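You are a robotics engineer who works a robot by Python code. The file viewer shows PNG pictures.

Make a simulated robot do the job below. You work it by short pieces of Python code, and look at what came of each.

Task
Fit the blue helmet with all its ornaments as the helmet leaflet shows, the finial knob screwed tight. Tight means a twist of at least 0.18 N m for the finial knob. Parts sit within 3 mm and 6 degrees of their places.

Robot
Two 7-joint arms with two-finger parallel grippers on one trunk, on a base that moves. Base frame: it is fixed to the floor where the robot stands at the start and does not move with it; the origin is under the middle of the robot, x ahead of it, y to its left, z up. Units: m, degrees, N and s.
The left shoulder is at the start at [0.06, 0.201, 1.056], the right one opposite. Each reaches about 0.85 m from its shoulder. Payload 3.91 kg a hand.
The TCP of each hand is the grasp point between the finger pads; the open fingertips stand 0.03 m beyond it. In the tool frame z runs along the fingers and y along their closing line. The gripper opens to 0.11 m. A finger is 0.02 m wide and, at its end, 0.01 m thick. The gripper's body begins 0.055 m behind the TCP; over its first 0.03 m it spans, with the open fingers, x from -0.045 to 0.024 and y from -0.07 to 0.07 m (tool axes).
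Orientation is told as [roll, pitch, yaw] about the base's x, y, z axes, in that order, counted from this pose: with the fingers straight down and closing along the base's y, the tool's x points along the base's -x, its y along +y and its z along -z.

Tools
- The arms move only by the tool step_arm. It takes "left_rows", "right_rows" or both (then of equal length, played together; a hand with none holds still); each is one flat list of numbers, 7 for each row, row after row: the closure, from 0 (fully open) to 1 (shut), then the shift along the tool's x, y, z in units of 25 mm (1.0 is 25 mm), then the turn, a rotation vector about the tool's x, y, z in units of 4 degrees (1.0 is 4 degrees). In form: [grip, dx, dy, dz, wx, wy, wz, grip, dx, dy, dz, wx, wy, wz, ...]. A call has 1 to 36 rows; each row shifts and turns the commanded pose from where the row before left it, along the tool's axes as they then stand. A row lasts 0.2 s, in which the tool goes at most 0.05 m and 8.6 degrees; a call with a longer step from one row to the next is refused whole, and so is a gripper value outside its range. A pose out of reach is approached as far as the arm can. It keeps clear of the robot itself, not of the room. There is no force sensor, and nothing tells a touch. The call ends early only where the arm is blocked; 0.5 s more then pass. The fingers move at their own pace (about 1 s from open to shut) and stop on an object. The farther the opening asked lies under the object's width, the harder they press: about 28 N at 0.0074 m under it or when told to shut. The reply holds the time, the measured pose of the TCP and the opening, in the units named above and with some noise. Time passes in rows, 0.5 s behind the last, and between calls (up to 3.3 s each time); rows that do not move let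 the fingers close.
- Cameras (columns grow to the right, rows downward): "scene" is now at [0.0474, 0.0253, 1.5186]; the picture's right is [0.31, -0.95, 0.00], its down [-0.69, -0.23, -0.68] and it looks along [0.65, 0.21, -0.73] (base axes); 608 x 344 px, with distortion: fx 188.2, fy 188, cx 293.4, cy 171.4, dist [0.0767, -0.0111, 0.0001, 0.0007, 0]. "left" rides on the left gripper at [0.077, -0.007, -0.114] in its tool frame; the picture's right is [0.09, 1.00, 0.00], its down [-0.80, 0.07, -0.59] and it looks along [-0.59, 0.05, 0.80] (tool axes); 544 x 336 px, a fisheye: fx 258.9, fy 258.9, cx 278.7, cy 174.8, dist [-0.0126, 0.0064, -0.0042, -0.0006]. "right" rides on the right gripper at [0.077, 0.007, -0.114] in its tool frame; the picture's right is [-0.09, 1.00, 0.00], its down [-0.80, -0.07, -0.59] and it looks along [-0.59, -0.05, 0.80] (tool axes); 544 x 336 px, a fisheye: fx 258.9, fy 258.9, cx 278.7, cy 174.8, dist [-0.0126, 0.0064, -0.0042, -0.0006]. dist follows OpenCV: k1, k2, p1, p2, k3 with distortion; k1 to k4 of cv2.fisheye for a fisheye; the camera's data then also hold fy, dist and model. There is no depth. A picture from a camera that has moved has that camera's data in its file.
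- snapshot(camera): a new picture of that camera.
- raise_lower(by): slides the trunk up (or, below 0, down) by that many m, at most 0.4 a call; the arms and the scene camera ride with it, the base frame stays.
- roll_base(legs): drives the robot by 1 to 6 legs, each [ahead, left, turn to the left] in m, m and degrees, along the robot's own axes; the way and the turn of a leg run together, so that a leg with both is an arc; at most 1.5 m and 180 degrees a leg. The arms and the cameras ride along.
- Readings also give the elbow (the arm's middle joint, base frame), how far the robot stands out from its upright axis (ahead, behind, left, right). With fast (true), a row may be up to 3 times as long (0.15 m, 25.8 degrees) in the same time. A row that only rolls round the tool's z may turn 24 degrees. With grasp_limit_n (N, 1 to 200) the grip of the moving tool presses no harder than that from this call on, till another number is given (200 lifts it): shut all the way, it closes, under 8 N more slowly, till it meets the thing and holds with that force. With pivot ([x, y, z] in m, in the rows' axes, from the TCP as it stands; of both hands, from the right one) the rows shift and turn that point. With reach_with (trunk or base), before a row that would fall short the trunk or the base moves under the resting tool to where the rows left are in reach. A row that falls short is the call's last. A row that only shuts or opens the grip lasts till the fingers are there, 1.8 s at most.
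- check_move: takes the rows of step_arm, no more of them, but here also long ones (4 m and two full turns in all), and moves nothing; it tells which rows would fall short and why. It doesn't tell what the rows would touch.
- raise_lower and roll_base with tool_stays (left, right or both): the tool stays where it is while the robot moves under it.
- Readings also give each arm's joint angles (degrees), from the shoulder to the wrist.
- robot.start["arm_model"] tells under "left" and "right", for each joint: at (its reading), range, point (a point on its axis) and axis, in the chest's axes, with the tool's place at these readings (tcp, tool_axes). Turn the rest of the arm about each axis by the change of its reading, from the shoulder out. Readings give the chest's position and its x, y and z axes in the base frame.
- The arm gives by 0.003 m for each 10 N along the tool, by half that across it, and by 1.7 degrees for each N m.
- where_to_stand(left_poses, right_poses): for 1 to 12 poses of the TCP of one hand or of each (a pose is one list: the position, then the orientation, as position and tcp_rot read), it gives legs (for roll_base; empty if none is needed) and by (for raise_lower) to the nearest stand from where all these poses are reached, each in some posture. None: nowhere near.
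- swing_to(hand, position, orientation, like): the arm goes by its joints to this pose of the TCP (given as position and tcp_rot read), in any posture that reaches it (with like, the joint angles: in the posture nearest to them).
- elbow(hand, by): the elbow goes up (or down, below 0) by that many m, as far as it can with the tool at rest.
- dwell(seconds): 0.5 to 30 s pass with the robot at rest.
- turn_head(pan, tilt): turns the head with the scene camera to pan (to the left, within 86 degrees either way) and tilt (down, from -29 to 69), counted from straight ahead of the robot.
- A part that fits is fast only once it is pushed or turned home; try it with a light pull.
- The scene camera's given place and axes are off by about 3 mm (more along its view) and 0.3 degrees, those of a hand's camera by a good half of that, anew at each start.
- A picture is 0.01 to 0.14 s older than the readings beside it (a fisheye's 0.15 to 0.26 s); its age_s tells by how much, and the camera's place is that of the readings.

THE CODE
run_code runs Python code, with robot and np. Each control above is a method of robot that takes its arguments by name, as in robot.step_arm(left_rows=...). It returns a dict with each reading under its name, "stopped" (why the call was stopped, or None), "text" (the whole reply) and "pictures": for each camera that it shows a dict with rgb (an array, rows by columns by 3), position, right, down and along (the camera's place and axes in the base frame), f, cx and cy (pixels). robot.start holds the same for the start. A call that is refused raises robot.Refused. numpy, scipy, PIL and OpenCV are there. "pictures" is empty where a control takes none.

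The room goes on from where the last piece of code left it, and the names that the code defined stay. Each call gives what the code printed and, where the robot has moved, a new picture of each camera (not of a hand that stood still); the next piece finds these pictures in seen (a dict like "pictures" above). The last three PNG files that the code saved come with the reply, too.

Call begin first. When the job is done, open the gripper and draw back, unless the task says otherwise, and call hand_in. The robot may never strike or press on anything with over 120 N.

Request:
begin()

```text
The code runs in /workdir/runs/start0.
clock: 0.0
left_position: [0.3721, 0.2473, 1.2486]
left_tcp_rot: [0.0, 0.1, 0.0]
left_opening: 0.11
left_joint angles: [-12.7, 2.9, 4.6, 77.5, -20.0, 104.9, 13.0]
left_elbow: [0.0799, 0.3143, 1.3746]
right_position: [0.3004, -0.0745, 1.2349]
right_tcp_rot: [0.1, 0.1, 0.0]
right_opening: 0.1101
right_joint angles: [-31.2, 6.2, 17.0, 87.3, -15.3, 101.6, 47.3]
right_elbow: [0.0906, -0.299, 1.3802]
trunk travel left (down, up): [-0.5, 0.09]
robot x, y, heading: [0.0009, -0.0047, -0.1]
stands out: [0.417, 0.287, 0.384, 0.377]
chest position: [0.0002, -0.0, 1.055]
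chest axes: [[1.0, 0.0, -0.0011], [0.0, 1.0, -0.0003], [0.0011, 0.0003, 1.0]]
head pan, tilt: [18.2, 46.9]
at 0 s; pictures: scene, right, left
```

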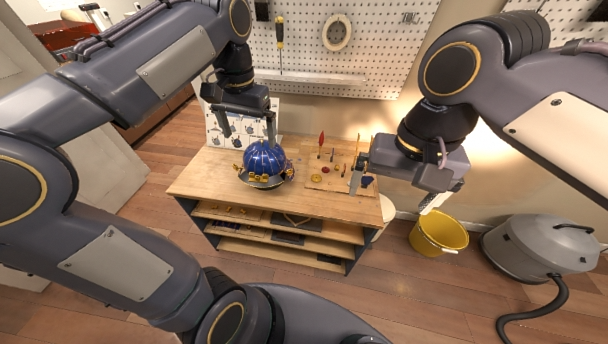

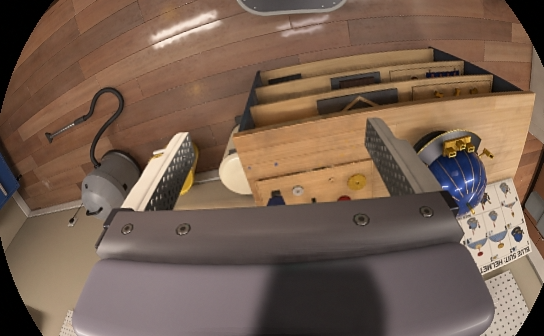

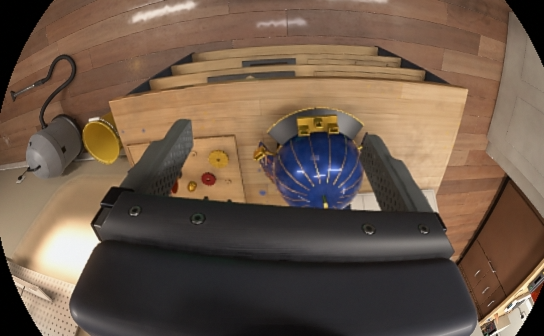

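```python
import numpy as np, cv2
from PIL import Image
print(robot.start.keys())
for k,v in robot.start.items():
    if k not in('pictures','text'): print(k,v)
for k,p in robot.start['pictures'].items():
    print(k,{a:b for a,b in p.items() if a!='rgb'})
def save(img,name,s=3,box=None):
    if box is not None:
        img=img[box[1]:box[3],box[0]:box[2]]
    Image.fromarray(img).resize((int(img.shape[1]*s),int(img.shape[0]*s)),Image.LANCZOS).save(name)
P=robot.start['pictures']
save(P['scene']['rgb'],'a.png',5,(150,70,410,280))
save(P['left']['rgb'],'b.png',3)
save(P['right']['rgb'],'c.png',3)
```

```text
dict_keys(['stopped', 'text', 'clock', 'left_position', 'left_tcp_rot', 'left_opening', 'left_joint angles', 'left_elbow', 'right_position', 'right_tcp_rot', 'right_opening', 'right_joint angles', 'right_elbow', 'trunk travel left (down, up)', 'robot x, y, heading', 'stands out', 'chest position', 'chest axes', 'head pan, tilt', 'pictures', 'arm_model'])
stopped None
clock 0.0
left_position [0.3721, 0.2473, 1.2486]
left_tcp_rot [0.0, 0.1, 0.0]
left_opening 0.11
left_joint angles [-12.7, 2.9, 4.6, 77.5, -20.0, 104.9, 13.0]
left_elbow [0.0799, 0.3143, 1.3746]
right_position [0.3004, -0.0745, 1.2349]
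right_tcp_rot [0.1, 0.1, 0.0]
right_opening 0.1101
right_joint angles [-31.2, 6.2, 17.0, 87.3, -15.3, 101.6, 47.3]
right_elbow [0.0906, -0.299, 1.3802]
trunk travel left (down, up) [-0.5, 0.09]
robot x, y, heading [0.0009, -0.0047, -0.1]
stands out [0.417, 0.287, 0.384, 0.377]
chest position [0.0002, -0.0, 1.055]
chest axes [[1.0, 0.0, -0.0011], [0.0, 1.0, -0.0003], [0.0011, 0.0003, 1.0]]
head pan, tilt [18.2, 46.9]
arm_model {'left': {'at': [-12.66, 2.88, 4.63, 77.49, -20.05, 104.92, 12.98], 'range': [[-129.0, 129.0], [-84.0, 118.0], [-147.0, 147.0], [2.0, 152.0], [-164.0, 164.0], [-115.0, 115.0], [-172.0, 172.0]], 'point': [[0.059, 0.1459, -0.1509], [0.0589, 0.2011, 0.0003], [0.0638, 0.2347, 0.0959], [0.0751, 0.3132, 0.3188], [0.1691, 0.2916, 0.3446], [0.3688, 0.2455, 0.3994], [0.3689, 0.2455, 0.3294]], 'axis': [[-0.001, 0.3426, 0.9395], [0.2195, 0.9166, -0.3341], [-0.0481, -0.3318, -0.9421], [0.2974, 0.8957, -0.3307], [-0.9413, 0.2171, -0.2584], [0.2246, 0.9744, 0.0005], [-0.0011, -0.0003, 1.0]], 'slides': [False, False, False, False, False, False, False], 'tcp': [0.3691, 0.2456, 0.1944], 'tool_axes': [[-1.0, -0.0001, -0.0011], [-0.0001, 1.0, 0.0003], [0.0011, 0.0003, -1.0]]}, 'right': {'at': [-31.24, 6.22, 17.03, 87.34, -15.28, 101.64, 47.29], 'range': [[-129.0, 129.0], [-84.0, 118.0], [-147.0, 147.0], [2.0, 152.0], [-164.0, 164.0], [-115.0, 115.0], [-172.0, 172.0]], 'point': [[0.059, -0.1465, -0.1509], [0.0589, -0.2017, 0.0002], [0.0682, -0.231, 0.0969], [0.0898, -0.2992, 0.3224], [0.1562, -0.2274, 0.3426], [0.2971, -0.0747, 0.3856], [0.2971, -0.0747, 0.3156]], 'axis': [[0.001, 0.3432, -0.9393], [-0.519, 0.803, 0.2929], [0.0916, -0.2884, 0.9531], [-0.7451, 0.6152, 0.2577], [0.6642, 0.7196, 0.2027], [-0.7348, 0.6783, -0.0004], [0.0009, 0.0004, -1.0]], 'slides': [False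, False, False, False, False, False, False], 'tcp': [0.2973, -0.0746, 0.1806], 'tool_axes': [[-1.0, 0.0, -0.0009], [0.0, 1.0, 0.0004], [0.0009, 0.0004, -1.0]]}}
scene {'position': array([0.0474, 0.0253, 1.5186]), 'right': array([ 0.3118, -0.9501,  0.    ]), 'down': array([-0.6949, -0.228 , -0.682 ]), 'along': array([ 0.648 ,  0.2127, -0.7313]), 'f': 188.2, 'cx': 293.4, 'cy': 171.4, 'fy': 188.0, 'dist': array([ 0.0767, -0.0111,  0.0001,  0.0007,  0.    ]), 'model': 'radial', 'age_s': 0.028}
right {'position': array([ 0.2233, -0.0658,  1.3508]), 'right': array([8.93e-02, 9.96e-01, 3.00e-04]), 'down': array([ 0.8011, -0.072 ,  0.5942]), 'along': array([ 0.5918, -0.0528, -0.8043]), 'f': 258.9, 'cx': 278.7, 'cy': 174.8, 'fy': 258.9, 'dist': array([-0.0126,  0.0064, -0.0042, -0.0006]), 'model': 'fisheye', 'age_s': 0.176}
left {'position': array([0.2948, 0.2394, 1.3624]), 'right': array([-0.0863,  0.9963,  0.0014]), 'down': array([0.8013, 0.0686, 0.5943]), 'along': array([ 0.5919,  0.0524, -0.8043]), 'f': 258.9, 'cx': 278.7, 'cy': 174.8, 'fy': 258.9, 'dist': array([-0.0126,  0.0064, -0.0042, -0.0006]), 'model': 'fisheye', 'age_s': 0.181}
at 0 s; pictures: a.png, b.png, c.png
```

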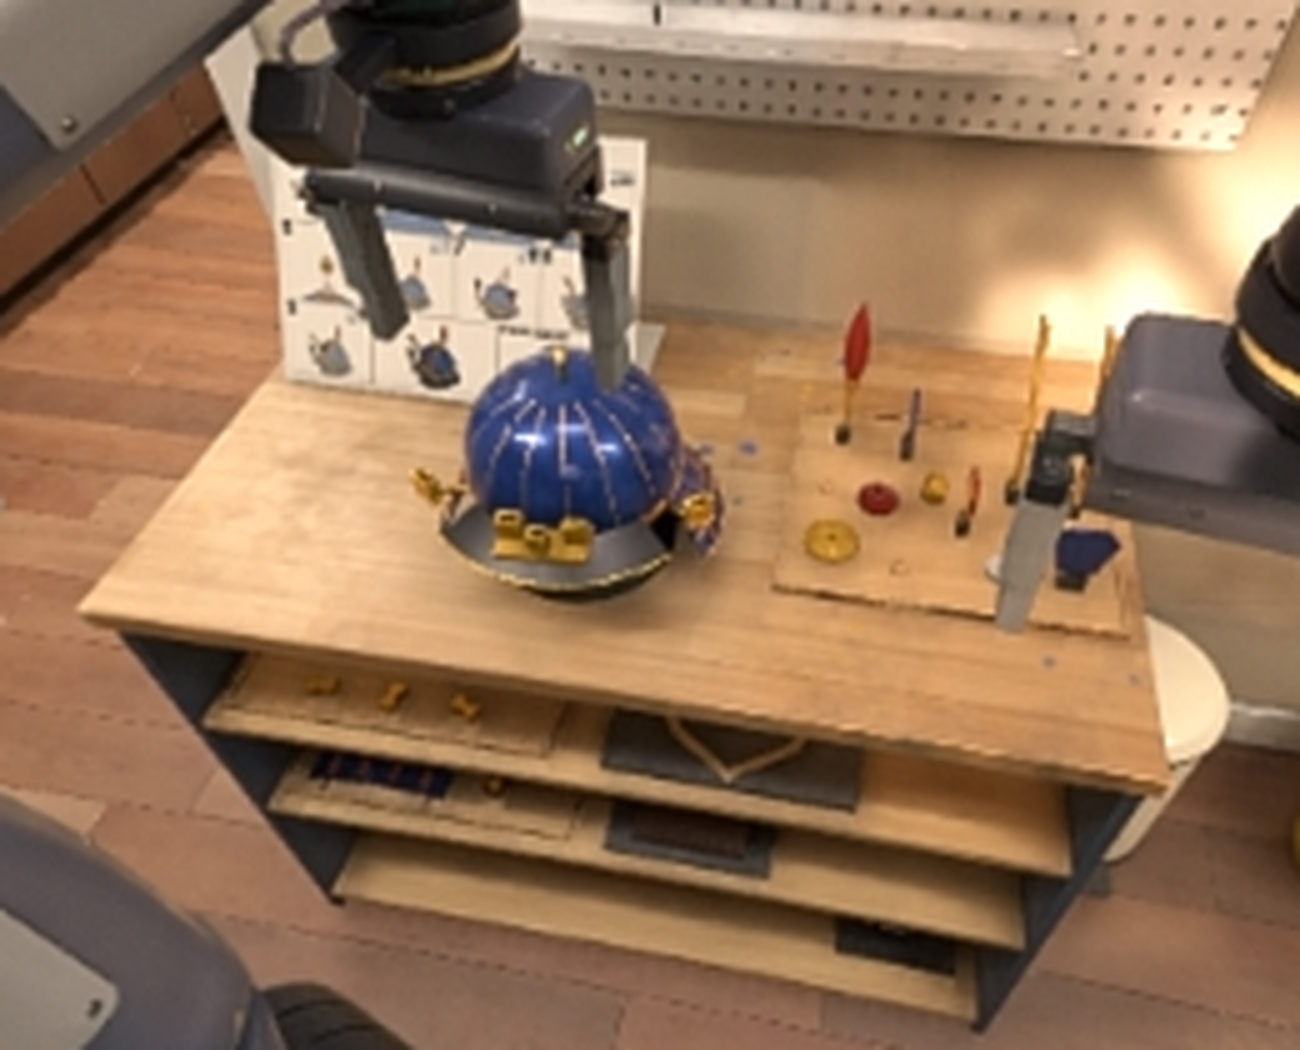

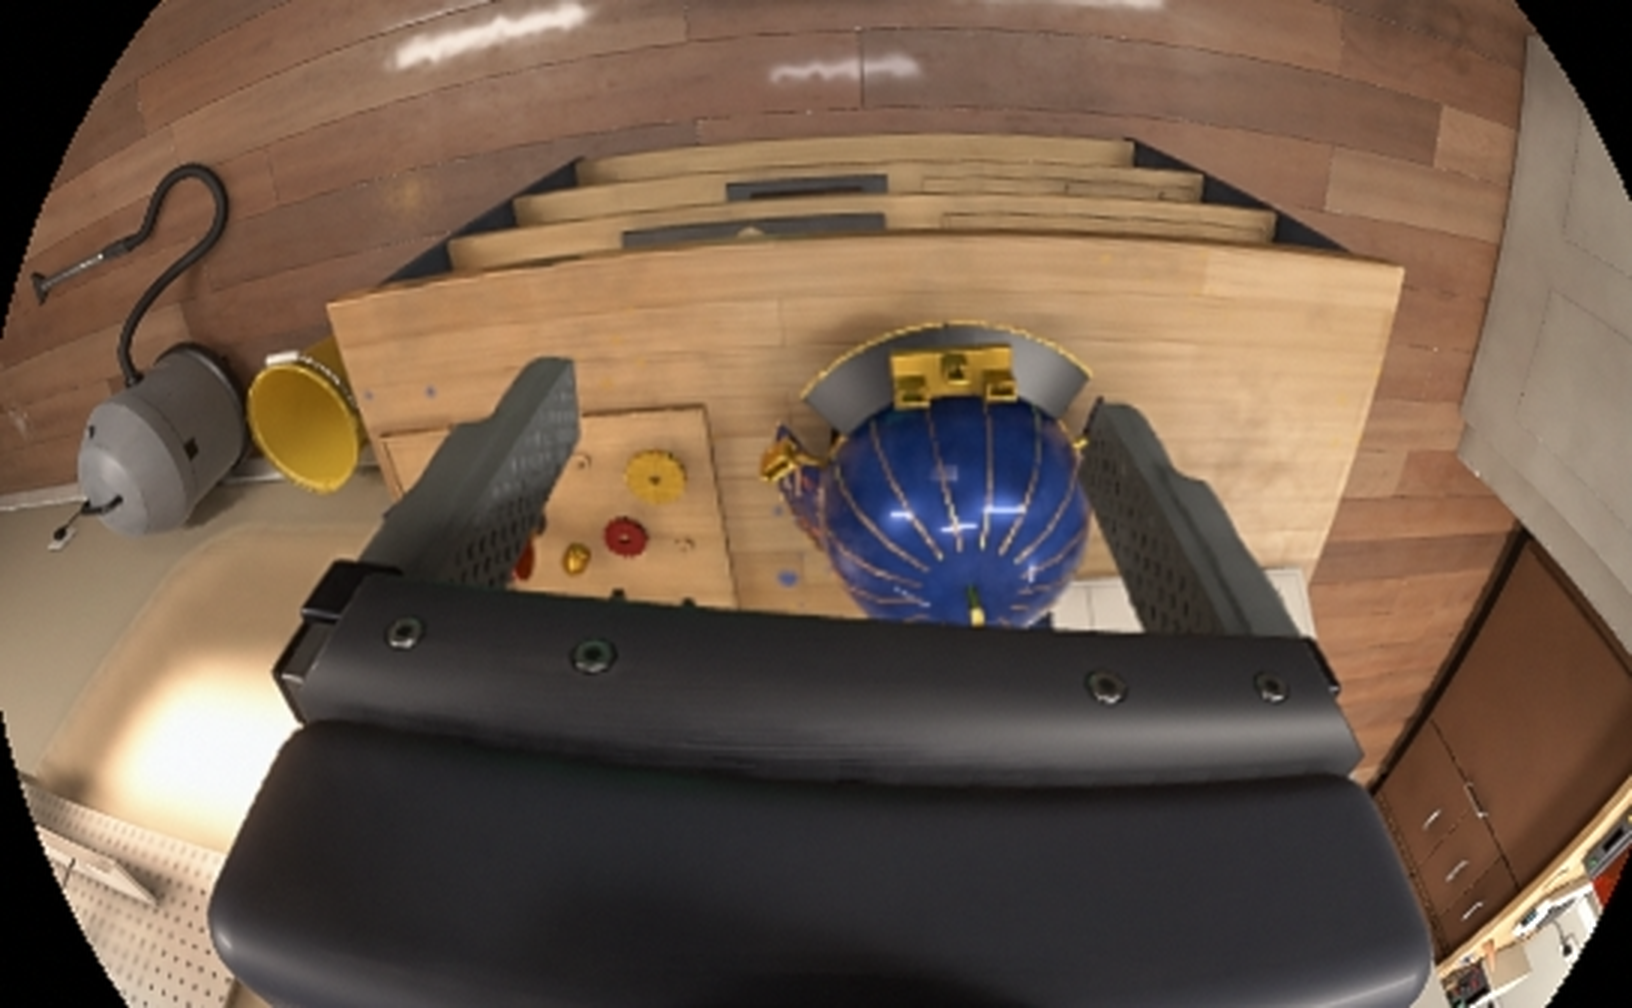

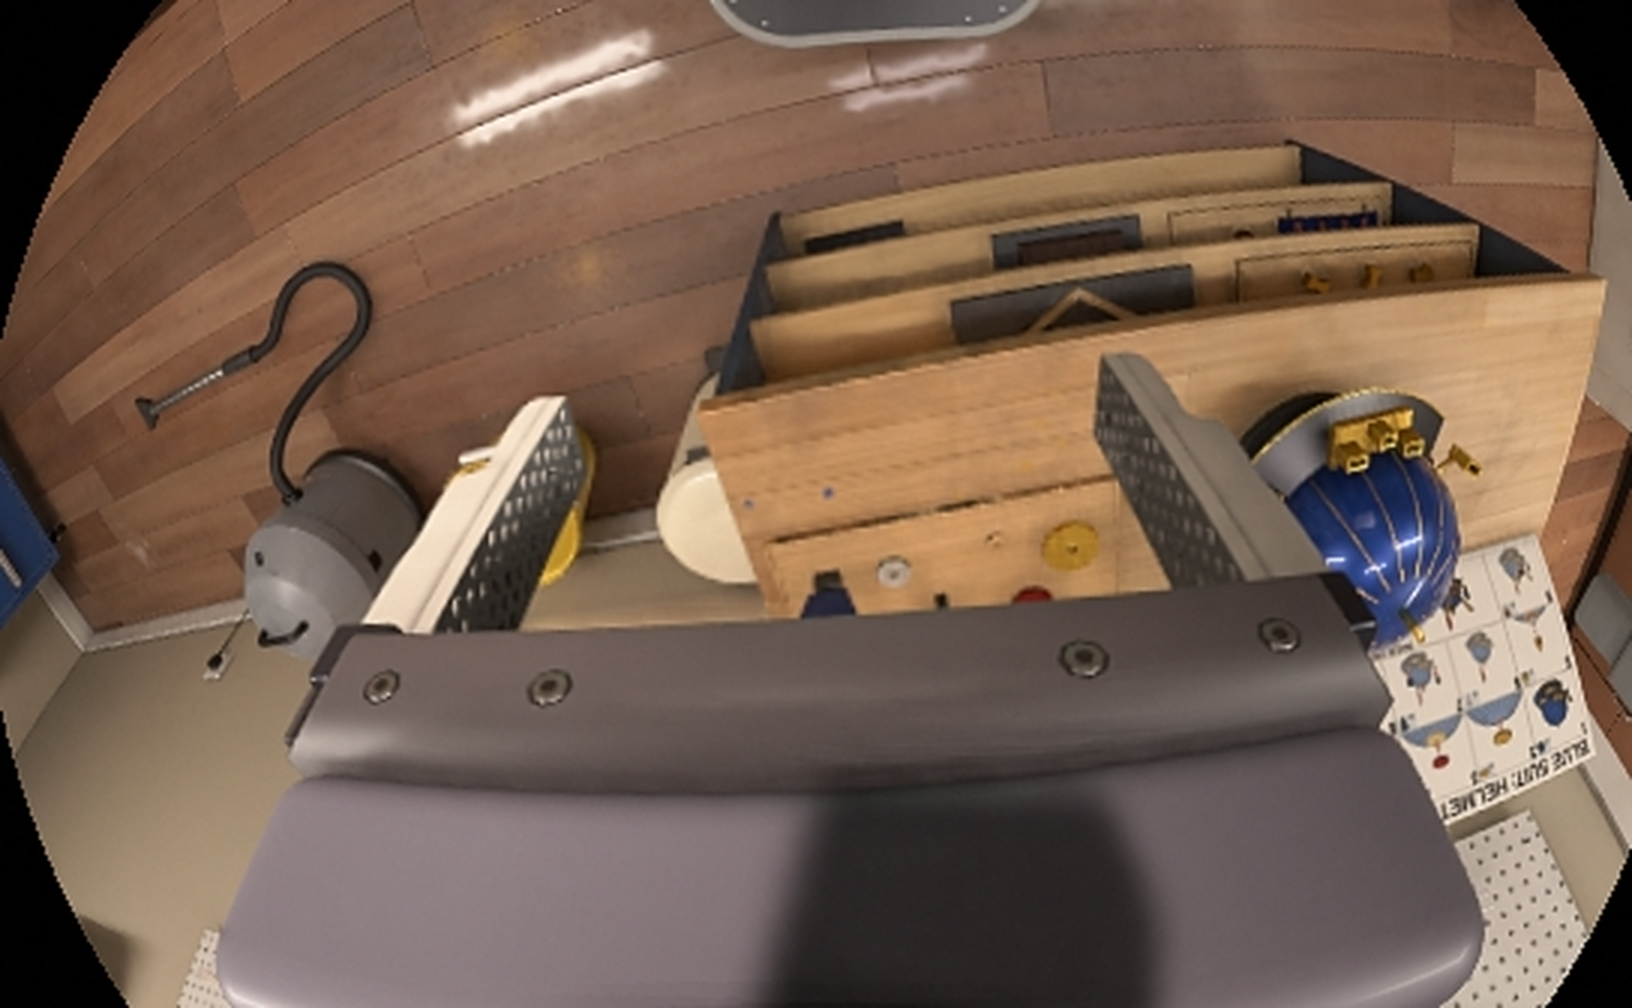

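```python
from scipy.spatial.transform import Rotation as Rot
import pickle, json
R0=np.diag([-1.,1,-1])
def rpy2R(r): return Rot.from_euler('xyz',r,degrees=True).as_matrix()@R0
def R2rpy(R): return Rot.from_matrix(R@R0.T).as_euler('xyz',degrees=True)
def camR(p): 
    M=np.array([p['right'],p['down'],p['along']]).T
    U,S,Vt=np.linalg.svd(M); return U@Vt
def Kof(p): return np.array([[p['f'],0,p['cx']],[0,p['fy'],p['cy']],[0,0,1.]])
def ray(p,uv):
    uv=np.array(uv,float).reshape(-1,1,2)
    if p['model']=='fisheye':
        x=(uv[:,0,0]-p['cx'])/p['f']; y=(uv[:,0,1]-p['cy'])/p['fy']
        td=np.hypot(x,y); t=td.copy(); k=p['dist']
        for i in range(20):
            t=td/(1+k[0]*t**2+k[1]*t**4+k[2]*t**6+k[3]*t**8)
        s=np.where(td>1e-9,np.sin(t)/np.maximum(td,1e-9),1)
        d=np.stack([x*s,y*s,np.cos(t)],1)
    else:
        n=cv2.undistortPointsIter(uv,Kof(p),np.array(p['dist']),None,None,(3,100,1e-9))[:,0]
        d=np.c_[n,np.ones(len(n))]; d/=np.linalg.norm(d,axis=1)[:,None]
    d=d@camR(p).T
    return d[0] if len(d)==1 else d
def proj(p,X):
    X=np.array(X,float); one=X.ndim==1
    c=(X.reshape(-1,3)-p['position'])@camR(p)
    if p['model']=='fisheye':
        r=np.hypot(c[:,0],c[:,1]); t=np.arctan2(r,c[:,2]); k=p['dist']
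        td=t*(1+k[0]*t**2+k[1]*t**4+k[2]*t**6+k[3]*t**8)
        s=td/np.maximum(r,1e-12)
        uv=np.c_[p['f']*c[:,0]*s+p['cx'],p['fy']*c[:,1]*s+p['cy']]
    else:
        x=c[:,0]/c[:,2];y=c[:,1]/c[:,2];k=p['dist'];r2=x*x+y*y
        m=1+k[0]*r2+k[1]*r2**2+k[4]*r2**3
        uv=np.c_[p['f']*(x*m+2*k[2]*x*y+k[3]*(r2+2*x*x))+p['cx'],p['fy']*(y*m+k[2]*(r2+2*y*y)+2*k[3]*x*y)+p['cy']]
    return uv[0] if one else uv
def tri(obs,verbose=True):
    A=np.zeros((3,3));b=np.zeros(3)
    for p,uv in obs:
        d=ray(p,uv);M=np.eye(3)-np.outer(d,d);A+=M;b+=M@p['position']
    X=np.linalg.solve(A,b)
    if verbose: print(np.round(X,4),[np.round(proj(p,X)-np.array(uv),1).tolist() for p,uv in obs])
    return X
def onz(p,uv,z):
    d=ray(p,uv);return p['position']+d*(z-p['position'][2])/d[2]
S,L,Rr=P['scene'],P['left'],P['right']
s=lambda x,y:(150+x/5,70+y/5)
t=lambda x,y:(x/3,y/3)
print('stud top');tri([(S,s(560,355)),(L,t(978,615)),(Rr,t(1418,636))])
print('table FL');tri([(S,s(80,608)),(L,t(1403,268)),(Rr,t(1606,279))])
print('table FR');tri([(S,s(1172,782)),(L,t(328,305)),(Rr,t(700,402))])
print('gold disc');tri([(S,s(832,540)),(L,t(656,478)),(Rr,t(1072,546))])
print('centre socket');tri([(S,s(538,532)),(L,t(956,368)),(Rr,t(1386,436))])
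print('leaflet BL');tri([(S,s(286,378)),(L,t(1303,570)),(Rr,t(1533,537))])
print('leaflet TL');tri([(S,s(268,125)),(Rr,t(1598,755))])
```

```text
stud top
[0.6151 0.3541 1.0174] [[-0.4, 0.5], [-0.9, 1.8], [0.1, -0.6]]
table FL
[0.383  0.7639 0.7895] [[-0.2, 0.2], [0.0, -0.5], [0.0, 0.8]]
table FR
[ 0.5177 -0.2099  0.7749] [[-1.7, 1.4], [-0.9, -0.1], [-0.9, 3.0]]
gold disc
[0.6723 0.1125 0.802 ] [[-0.7, 0.3], [-0.7, 0.6], [-0.5, 0.3]]
centre socket
[0.4922 0.33   0.9266] [[-0.4, 1.0], [-1.0, 1.4], [0.7, 0.8]]
leaflet BL
[0.7368 0.7975 0.7878] [[-0.4, -0.3], [-0.6, 0.1], [-0.0, -0.4]]
leaflet TL
[0.8304 0.7661 1.0655] [[0.7, -1.8], [0.4, -2.8]]
at 0 s; pictures: none, as the robot has not moved
```

```python
ST={'last':robot.start}
GRIP={'left':0.0,'right':0.0}
def upd(r):
    if 'left_position' in r: ST['last']=r
    return r
def pose(h):
    r=ST['last']; return np.array(r[h+'_position']),rpy2R(r[h+'_tcp_rot'])
def mkrows(p0,Ra,way,g,vmax=0.03,wmax=6.0):
    rows=[];p=p0.copy();R=Ra.copy()
    for (p1,R1) in way:
        p1=np.array(p1,float)
        rv=Rot.from_matrix(R.T@R1).as_rotvec()
        n=int(max(1,np.ceil(np.linalg.norm(p1-p)/vmax-1e-6),np.ceil(np.degrees(np.linalg.norm(rv))/wmax-1e-6)))
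        dp=(p1-p)/n
        for i in range(n):
            d=R.T@dp
            rows.append([g,*(d/0.025),*(np.degrees(rv/n)/4)])
            R=R@Rot.from_rotvec(rv/n).as_matrix()
        p=p1
    return rows
def flat(rows): return [float(x) for r in rows for x in r]
def play(h,rows,**kw):
    r=None
    for i in range(0,len(rows),36):
        r=upd(robot.step_arm(**{h+'_rows':flat(rows[i:i+36])},**kw))
        if r['stopped']: print('STOPPED',r['stopped']);break
    return r
def show(h):
    r=ST['last'];print(h,r[h+'_position'],r[h+'_tcp_rot'],'open',r[h+'_opening'],'q',r[h+'_joint angles'],'t',r['clock'])
def asR(R): 
    R=np.array(R,float); return rpy2R(R) if R.ndim==1 else R
def move(h,p1,R1=None,vmax=0.03,wmax=6.0,quiet=False,**kw):
    p,R=pose(h)
    R1=R if R1 is None else asR(R1)
    r=play(h,mkrows(p,R,[(p1,R1)],GRIP[h],vmax,wmax),**kw)
    if not quiet: show(h)
    return r
def check(h,way):
    p,R=pose(h)
    rows=mkrows(p,R,[(a,asR(b)) for a,b in way],GRIP[h],0.05,8.5)
    if len(rows)>36: rows=mkrows(p,R,[(a,asR(b)) for a,b in way],GRIP[h],0.15,25)
    r=robot.check_move(**{h+'_rows':flat(rows)}); print(r['text']); return r
check('left',[([0.66,0.58,1.08],[0,-40,8])])
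```

```text
every row is in reach
at 0 s; pictures: scene
```

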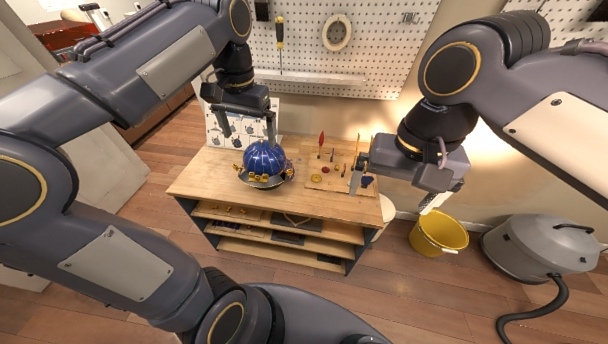

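```python
move('left',[0.50,0.58,1.2],[0,-20,8])
r=move('left',[0.64,0.58,1.08],[0,-45,8])
def snap(c):
    r=robot.snapshot(camera=c); upd(r); return r['pictures'][c]
def up(p,name,s=3,box=None):
    img=p['rgb']
    if box is not None: img=img[box[1]:box[3],box[0]:box[2]]
    save(np.ascontiguousarray(img[::-1,::-1]),name,s)
pl=snap('left'); up(pl,'a.png',3)
```

```text
left [0.5, 0.5802, 1.2031] [0.0, -20.1, 7.9] open 0.11 q [26.8, 27.9, -12.2, 34.3, 0.2, 88.7, -31.8] t 3.6
left [0.6395, 0.5781, 1.0808] [0.2, -44.8, 8.1] open 0.11 q [30.4, 36.8, -3.9, 51.3, 11.3, 41.7, -37.7] t 5.5
at 5 s; pictures: scene, left, a.png
```

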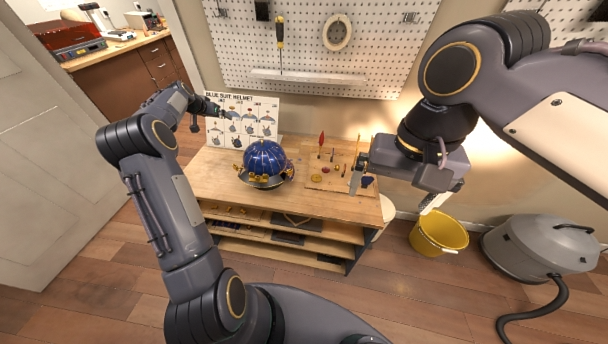

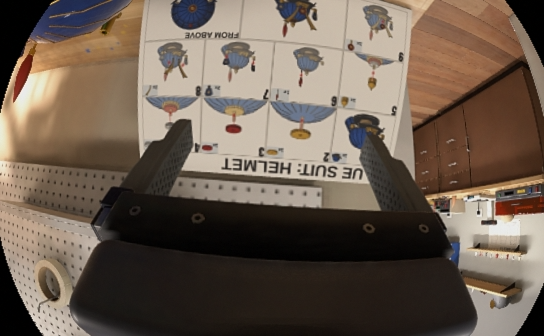

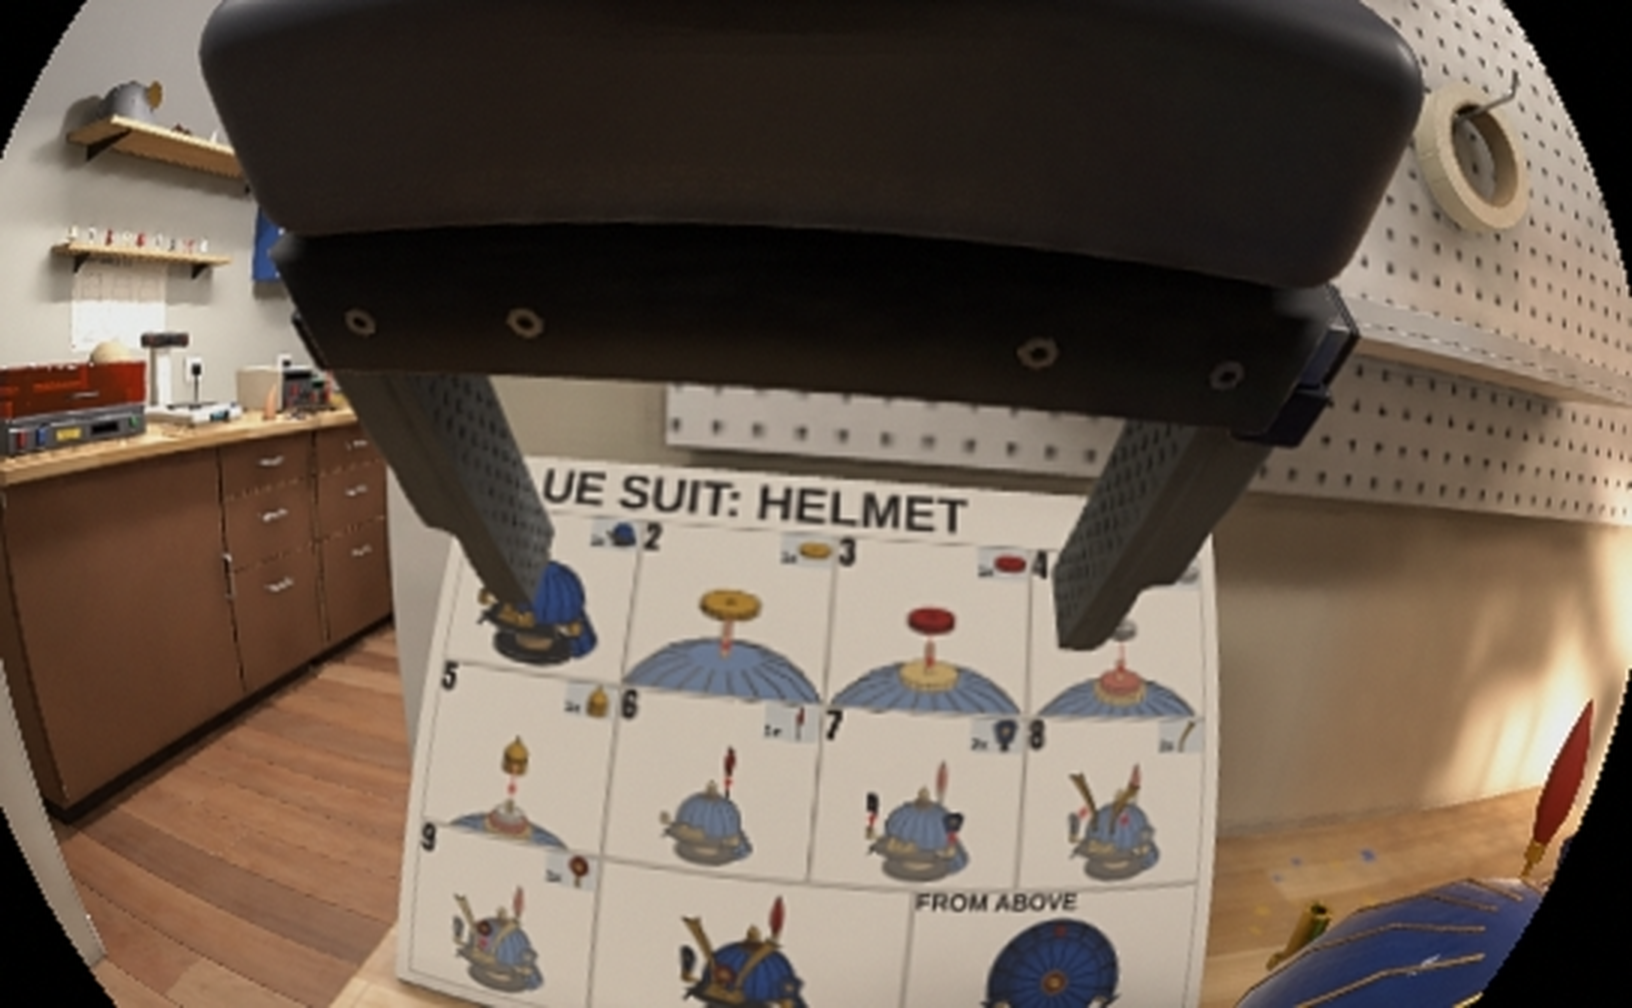

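```python
ps=snap('scene'); save(ps['rgb'],'a.png',10,(195,80,315,200))
V={'pl0':pl,'ps0':ps}
```

```text
at 5 s; pictures: a.png
```

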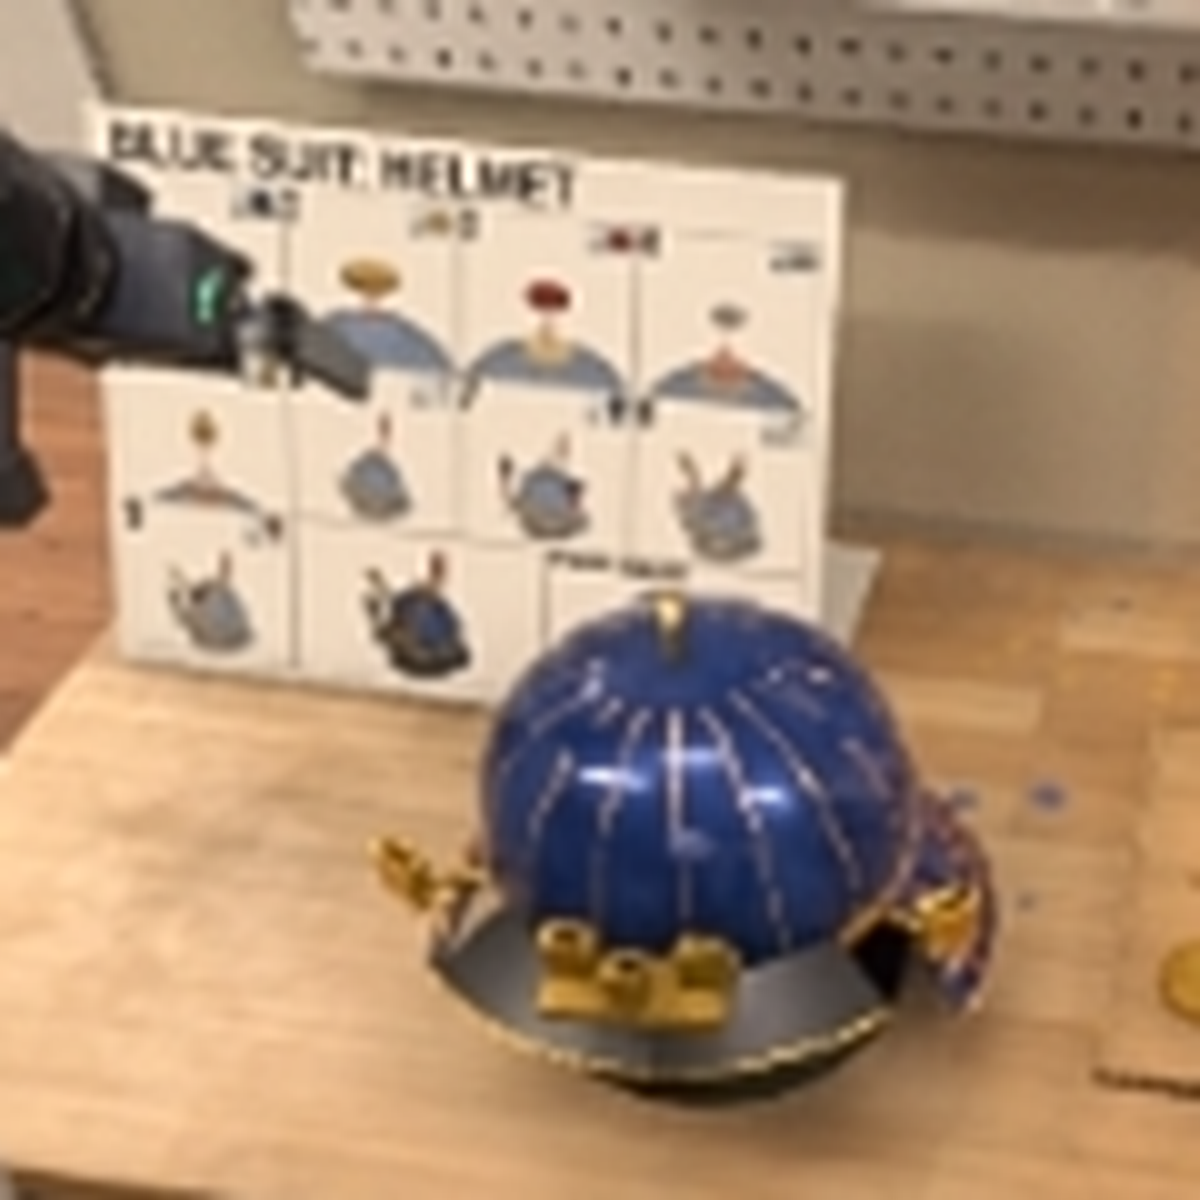

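```python
def U(x,y,s=3,box=(0,0,544,336)): return (box[2]-1-(x/s-0.5), box[3]-1-(y/s-0.5))
def N(x,y,s=3,box=(0,0,544,336)): return (box[0]+x/s-0.5, box[1]+y/s-0.5)
sb=(195,80,315,200)
pts=[tri([(ps,N(*a,10,sb)),(pl,U(*b))]) for a,b in [((370,275),(730,603)),((548,297),(931,620)),((728,316),(1124,631)),((204,430),(515,760)),((437,568),(777,915)),((546,552),(915,890)),((120,660),(397,978)),((298,522),(603,857))]]
pts=np.array(pts);c=pts.mean(0);n=np.linalg.svd(pts-c)[2][2];n*=-np.sign(n[0]);print(c,n,(pts-c)@n)
def onplane(p,uv,c,n):
    d=ray(p,uv);return p['position']+d*((c-p['position'])@n)/(d@n)
for a in [(85,100),(845,180),(120,660),(820,620)]: print(onplane(ps,N(*a,10,sb),c,n))
LC,LN=c,n
```

```text
[0.8726 0.6552 0.9858] [[0.4, 0.5], [0.9, 1.8]]
[0.8827 0.5528 0.9861] [[0.2, 0.6], [0.7, 2.0]]
[0.8921 0.4504 0.9873] [[0.2, 0.9], [0.7, 2.7]]
[0.8163 0.7537 0.9005] [[0.2, 0.6], [0.5, 2.2]]
[0.7921 0.6036 0.8581] [[-0.1, 0.4], [-0.3, 1.6]]
[0.8109 0.5418 0.8709] [[-0.0, 0.4], [-0.1, 1.5]]
[0.717  0.7794 0.8054] [[-0.1, 0.0], [-0.2, 0.1]]
[0.7984 0.6946 0.865 ] [[-0.0, 0.3], [-0.2, 1.2]]
[0.82276536 0.62893952 0.90737792] [-0.80684663 -0.07611429  0.58583713] [ 0.00370472  0.00355727  0.00441408 -0.0083271  -0.00216328 -0.00517123
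  0.01415312 -0.01016759]
[0.902171   0.83401132 1.04338341]
[0.9471504  0.40137195 1.04912125]
[0.72653032 0.78944254 0.79569099]
[0.81480874 0.37671591 0.86364973]
at 5 s; pictures: none, as the robot has not moved
```

```python
move('left',[0.45,0.40,1.22],[0,-20,0])
r=upd(robot.roll_base(legs=[[0,0,7.9],[0.0,0.2,0],[0.12,0,0]]))
print(r['text'])
```

```text
left [0.4482, 0.402, 1.2155] [-0.2, -20.2, 0.0] open 0.11 q [6.2, 3.2, -6.0, 75.2, -14.0, 77.3, -15.6] t 8.0
clock: 11.3
left_position: [0.4842, 0.6719, 1.2165]
left_tcp_rot: [0.0, -20.1, 7.9]
left_opening: 0.11
left_joint angles: [6.2, 3.3, -6.0, 75.1, -13.9, 77.4, -15.6]
left_elbow: [0.1271, 0.5403, 1.3711]
right_position: [0.4011, 0.181, 1.2354]
right_tcp_rot: [0.0, 0.2, 7.7]
right_opening: 0.1101
right_joint angles: [-31.2, 6.3, 17.0, 87.2, -15.3, 101.7, 47.3]
right_elbow: [0.2233, -0.0687, 1.3748]
trunk travel left (down, up): [-0.5, 0.09]
robot x, y, heading: [0.0928, 0.2107, 7.8]
stands out: [0.473, 0.287, 0.471, 0.376]
chest position: [0.0939, 0.2138, 1.0554]
chest axes: [[0.9907, 0.1362, -0.0016], [-0.1362, 0.9907, -0.0006], [0.0015, 0.0008, 1.0]]
head pan, tilt: [18.2, 46.9]
at 11 s; pictures: scene, right, left
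```

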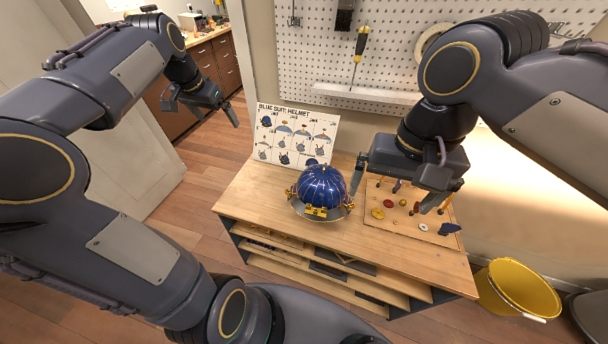

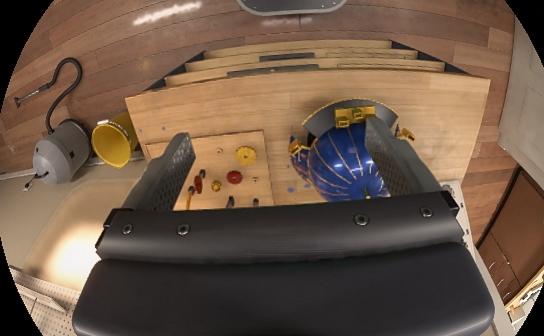

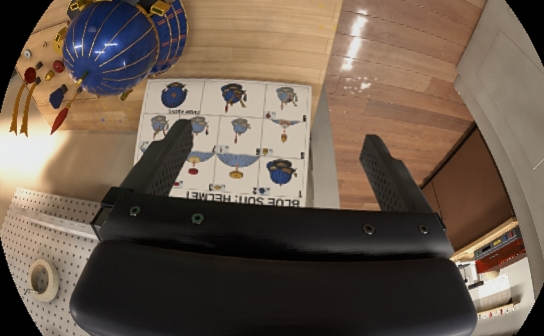

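```python
V['pl1']=snap('left')
move('left',[0.68,0.66,1.10],[0,-25,8])
move('left',[0.735,0.64,0.99],[0,-25,8],vmax=0.02)
V['pl2']=snap('left'); up(V['pl2'],'a.png',4,(70,0,470,230))
```

```text
left [0.6786, 0.6595, 1.0991] [-0.4, -24.9, 7.8] open 0.11 q [5.7, 33.5, -4.9, 58.3, -12.5, 60.4, -10.1] t 13.4
left [0.7367, 0.6413, 0.991] [0.1, -25.0, 8.0] open 0.11 q [6.1, 47.6, -5.7, 54.9, -13.0, 49.9, -7.1] t 15.1
at 15 s; pictures: scene, left, a.png
```

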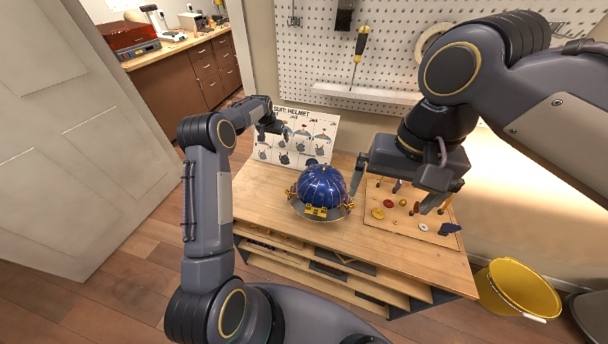

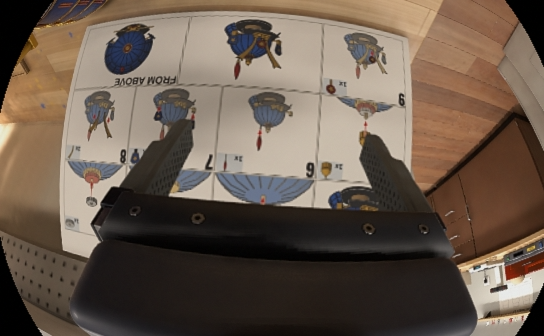

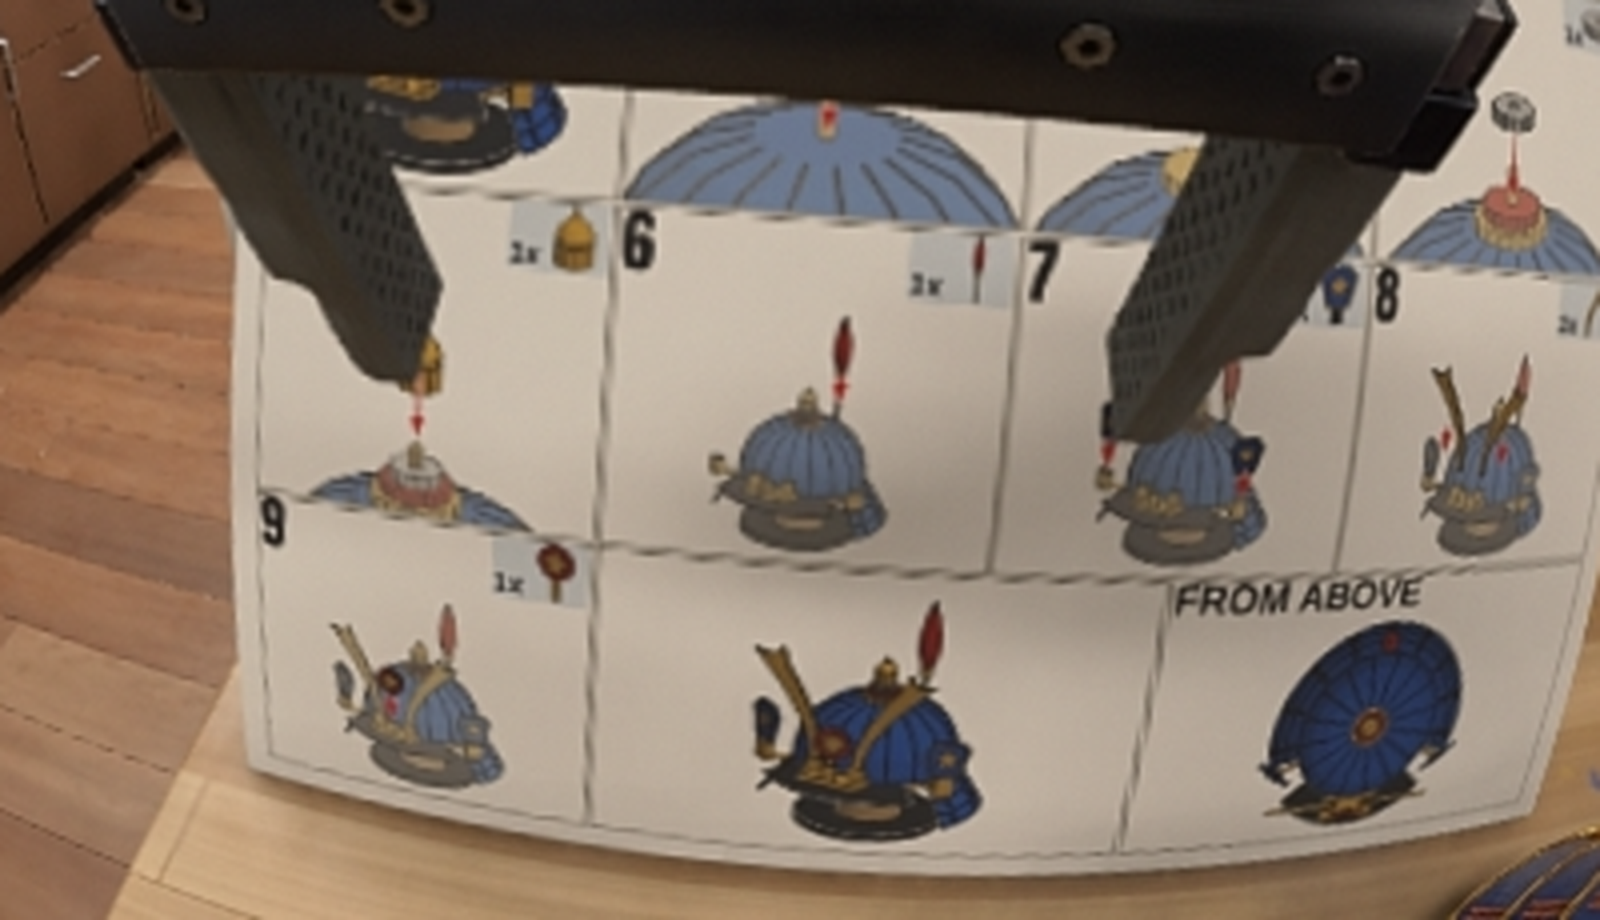

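```python
b2=(70,0,470,230)
pl0,pl1,pl2=V['pl0'],V['pl1'],V['pl2']
pts=[tri([(pl2,U(*a,4,b2)),(pl0,U(*b))]) for a,b in [((1513,108),(1124,631)),((933,640),(777,915)),((1171,580),(915,890)),((248,768),(397,978)),((597,545),(603,857)),((618,202),(620,683)),((1021,232),(822,707)),((992,574),(808,880)),((1370,262),(1025,715)),((1370,725),(1053,982))]]
pts=np.array(pts);c=pts.mean(0);n=np.linalg.svd(pts-c)[2][2];n*=-np.sign(n[0]);print(c,n,(pts-c)@n)
LC,LN=c,n
def rect(p,c,ex,ey,w,h,res):
    xs=np.arange(-w/2,w/2,res);ys=np.arange(-h/2,h/2,res)
    G=np.array(c)+xs[None,:,None]*np.array(ex)+ys[:,None,None]*np.array(ey)
    uv=proj(p,G.reshape(-1,3)).reshape(len(ys),len(xs),2).astype(np.float32)
    return cv2.remap(p['rgb'],uv[...,0],uv[...,1],cv2.INTER_CUBIC)
Lx=np.cross([0,0,1],LN);Lx/=np.linalg.norm(Lx);Ly=np.cross(Lx,LN)
print(Lx,Ly)
save(rect(pl2,LC,Lx,Ly,0.5,0.36,0.0003),'a.png',1)
```

```text
[0.9047 0.4449 0.9775] [[-0.1, 1.1], [0.0, -0.9]]
[0.7842 0.6037 0.8601] [[-1.4, 1.0], [1.0, -0.7]]
[0.8107 0.5427 0.8656] [[-1.3, 1.7], [1.0, -1.2]]
[0.7228 0.786  0.7967] [[0.2, 0.1], [-0.1, -0.1]]
[0.776  0.6854 0.8804] [[-1.2, 0.3], [0.8, -0.1]]
[0.7952 0.6827 0.9632] [[-1.8, 1.5], [1.1, -0.8]]
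[0.8463 0.5991 0.9423] [[-0.7, 1.8], [0.5, -1.2]]
[0.7957 0.5925 0.8751] [[-1.4, 1.4], [1.0, -0.9]]
[0.8629 0.499  0.9409] [[-0.8, 2.6], [0.5, -1.9]]
[0.7961 0.4662 0.8243] [[-0.9, 1.1], [0.7, -0.9]]
[0.80947476 0.59021874 0.89261397] [-0.86317752 -0.23725526  0.44568431] [-0.00989211  0.00407393 -0.00185078 -0.01438148  0.00087834  0.02187331
 -0.01176231  0.00354131 -0.00301013  0.01052992]
[ 0.26503335 -0.96423925  0.        ] [-0.42974631 -0.11812121 -0.8951902 ]
at 15 s; pictures: a.png
```

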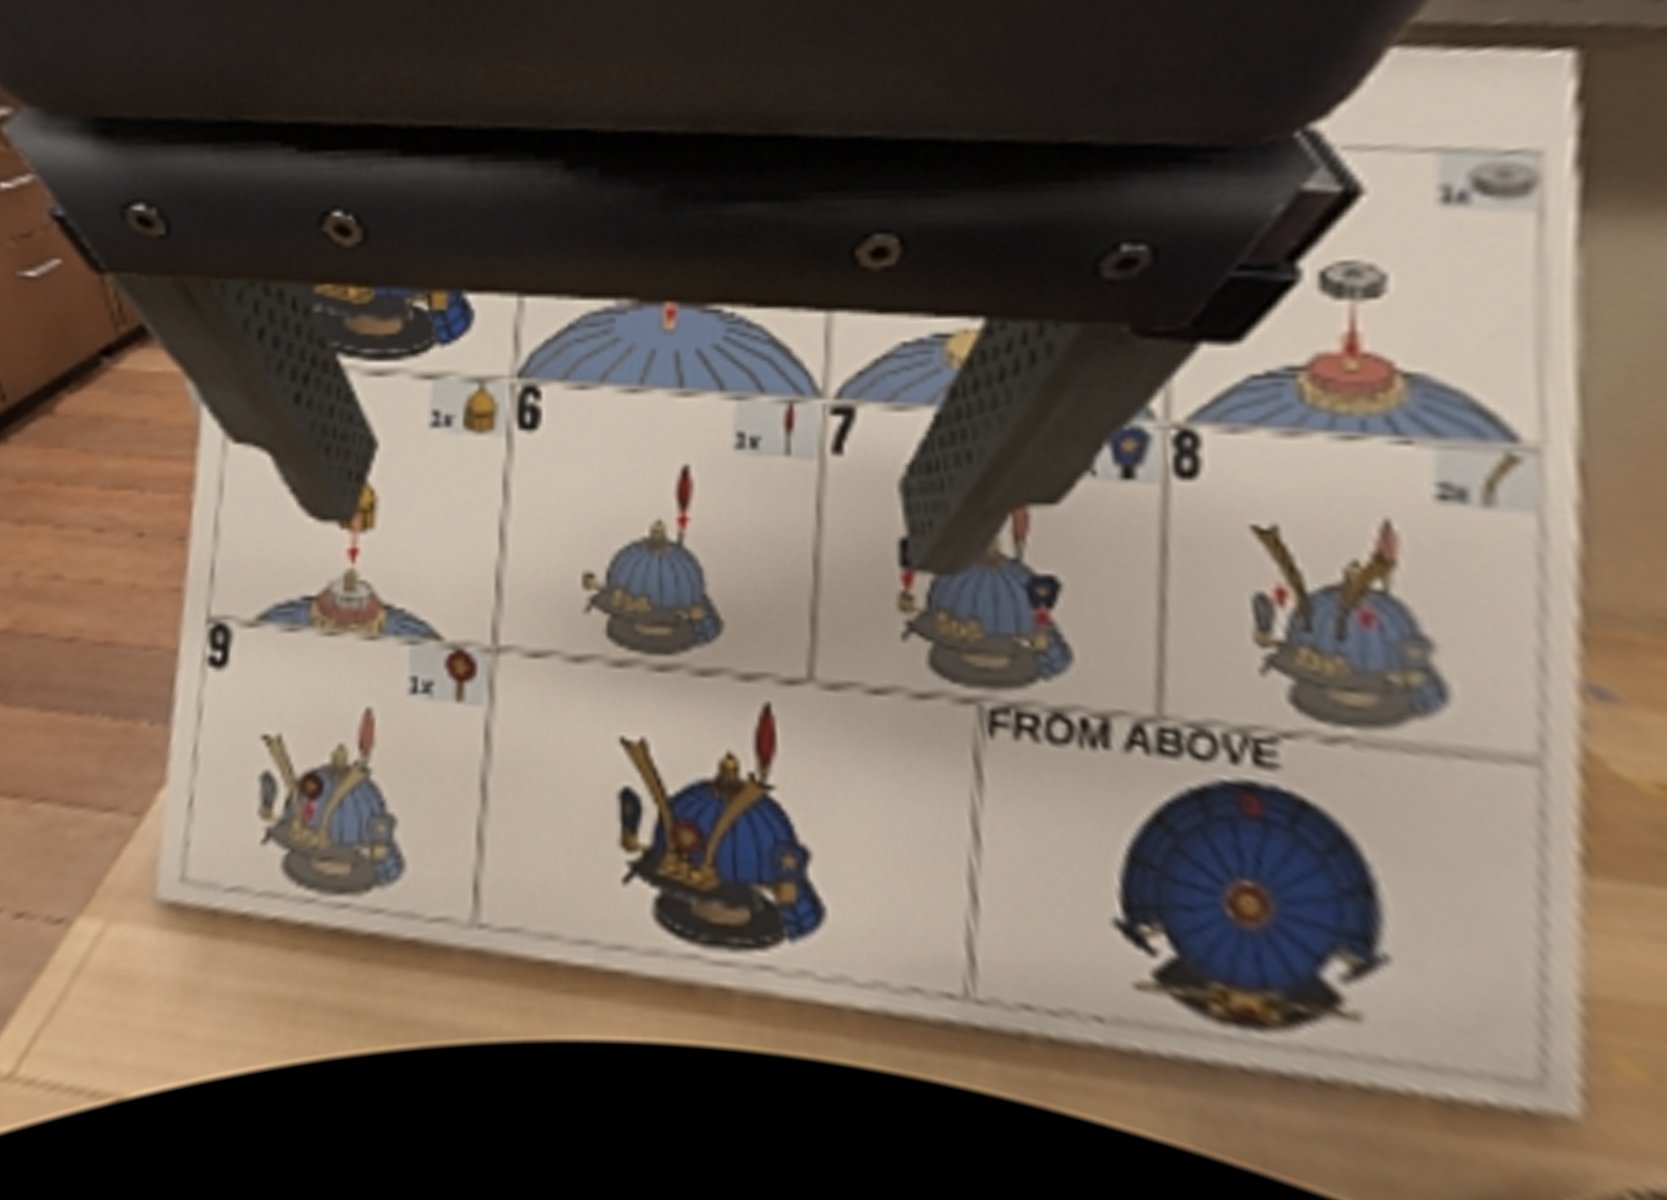

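```python
move('left',[0.745,0.56,1.0],[0,-22,-5],vmax=0.02)
V['pl3']=snap('left'); up(V['pl3'],'a.png',4,(70,0,470,230))
```

```text
left [0.7436, 0.559, 1.0006] [-0.1, -21.9, -4.6] open 0.11 q [0.9, 48.3, -2.4, 55.3, -14.0, 54.6, -12.4] t 17.2
at 17 s; pictures: scene, left, a.png
```

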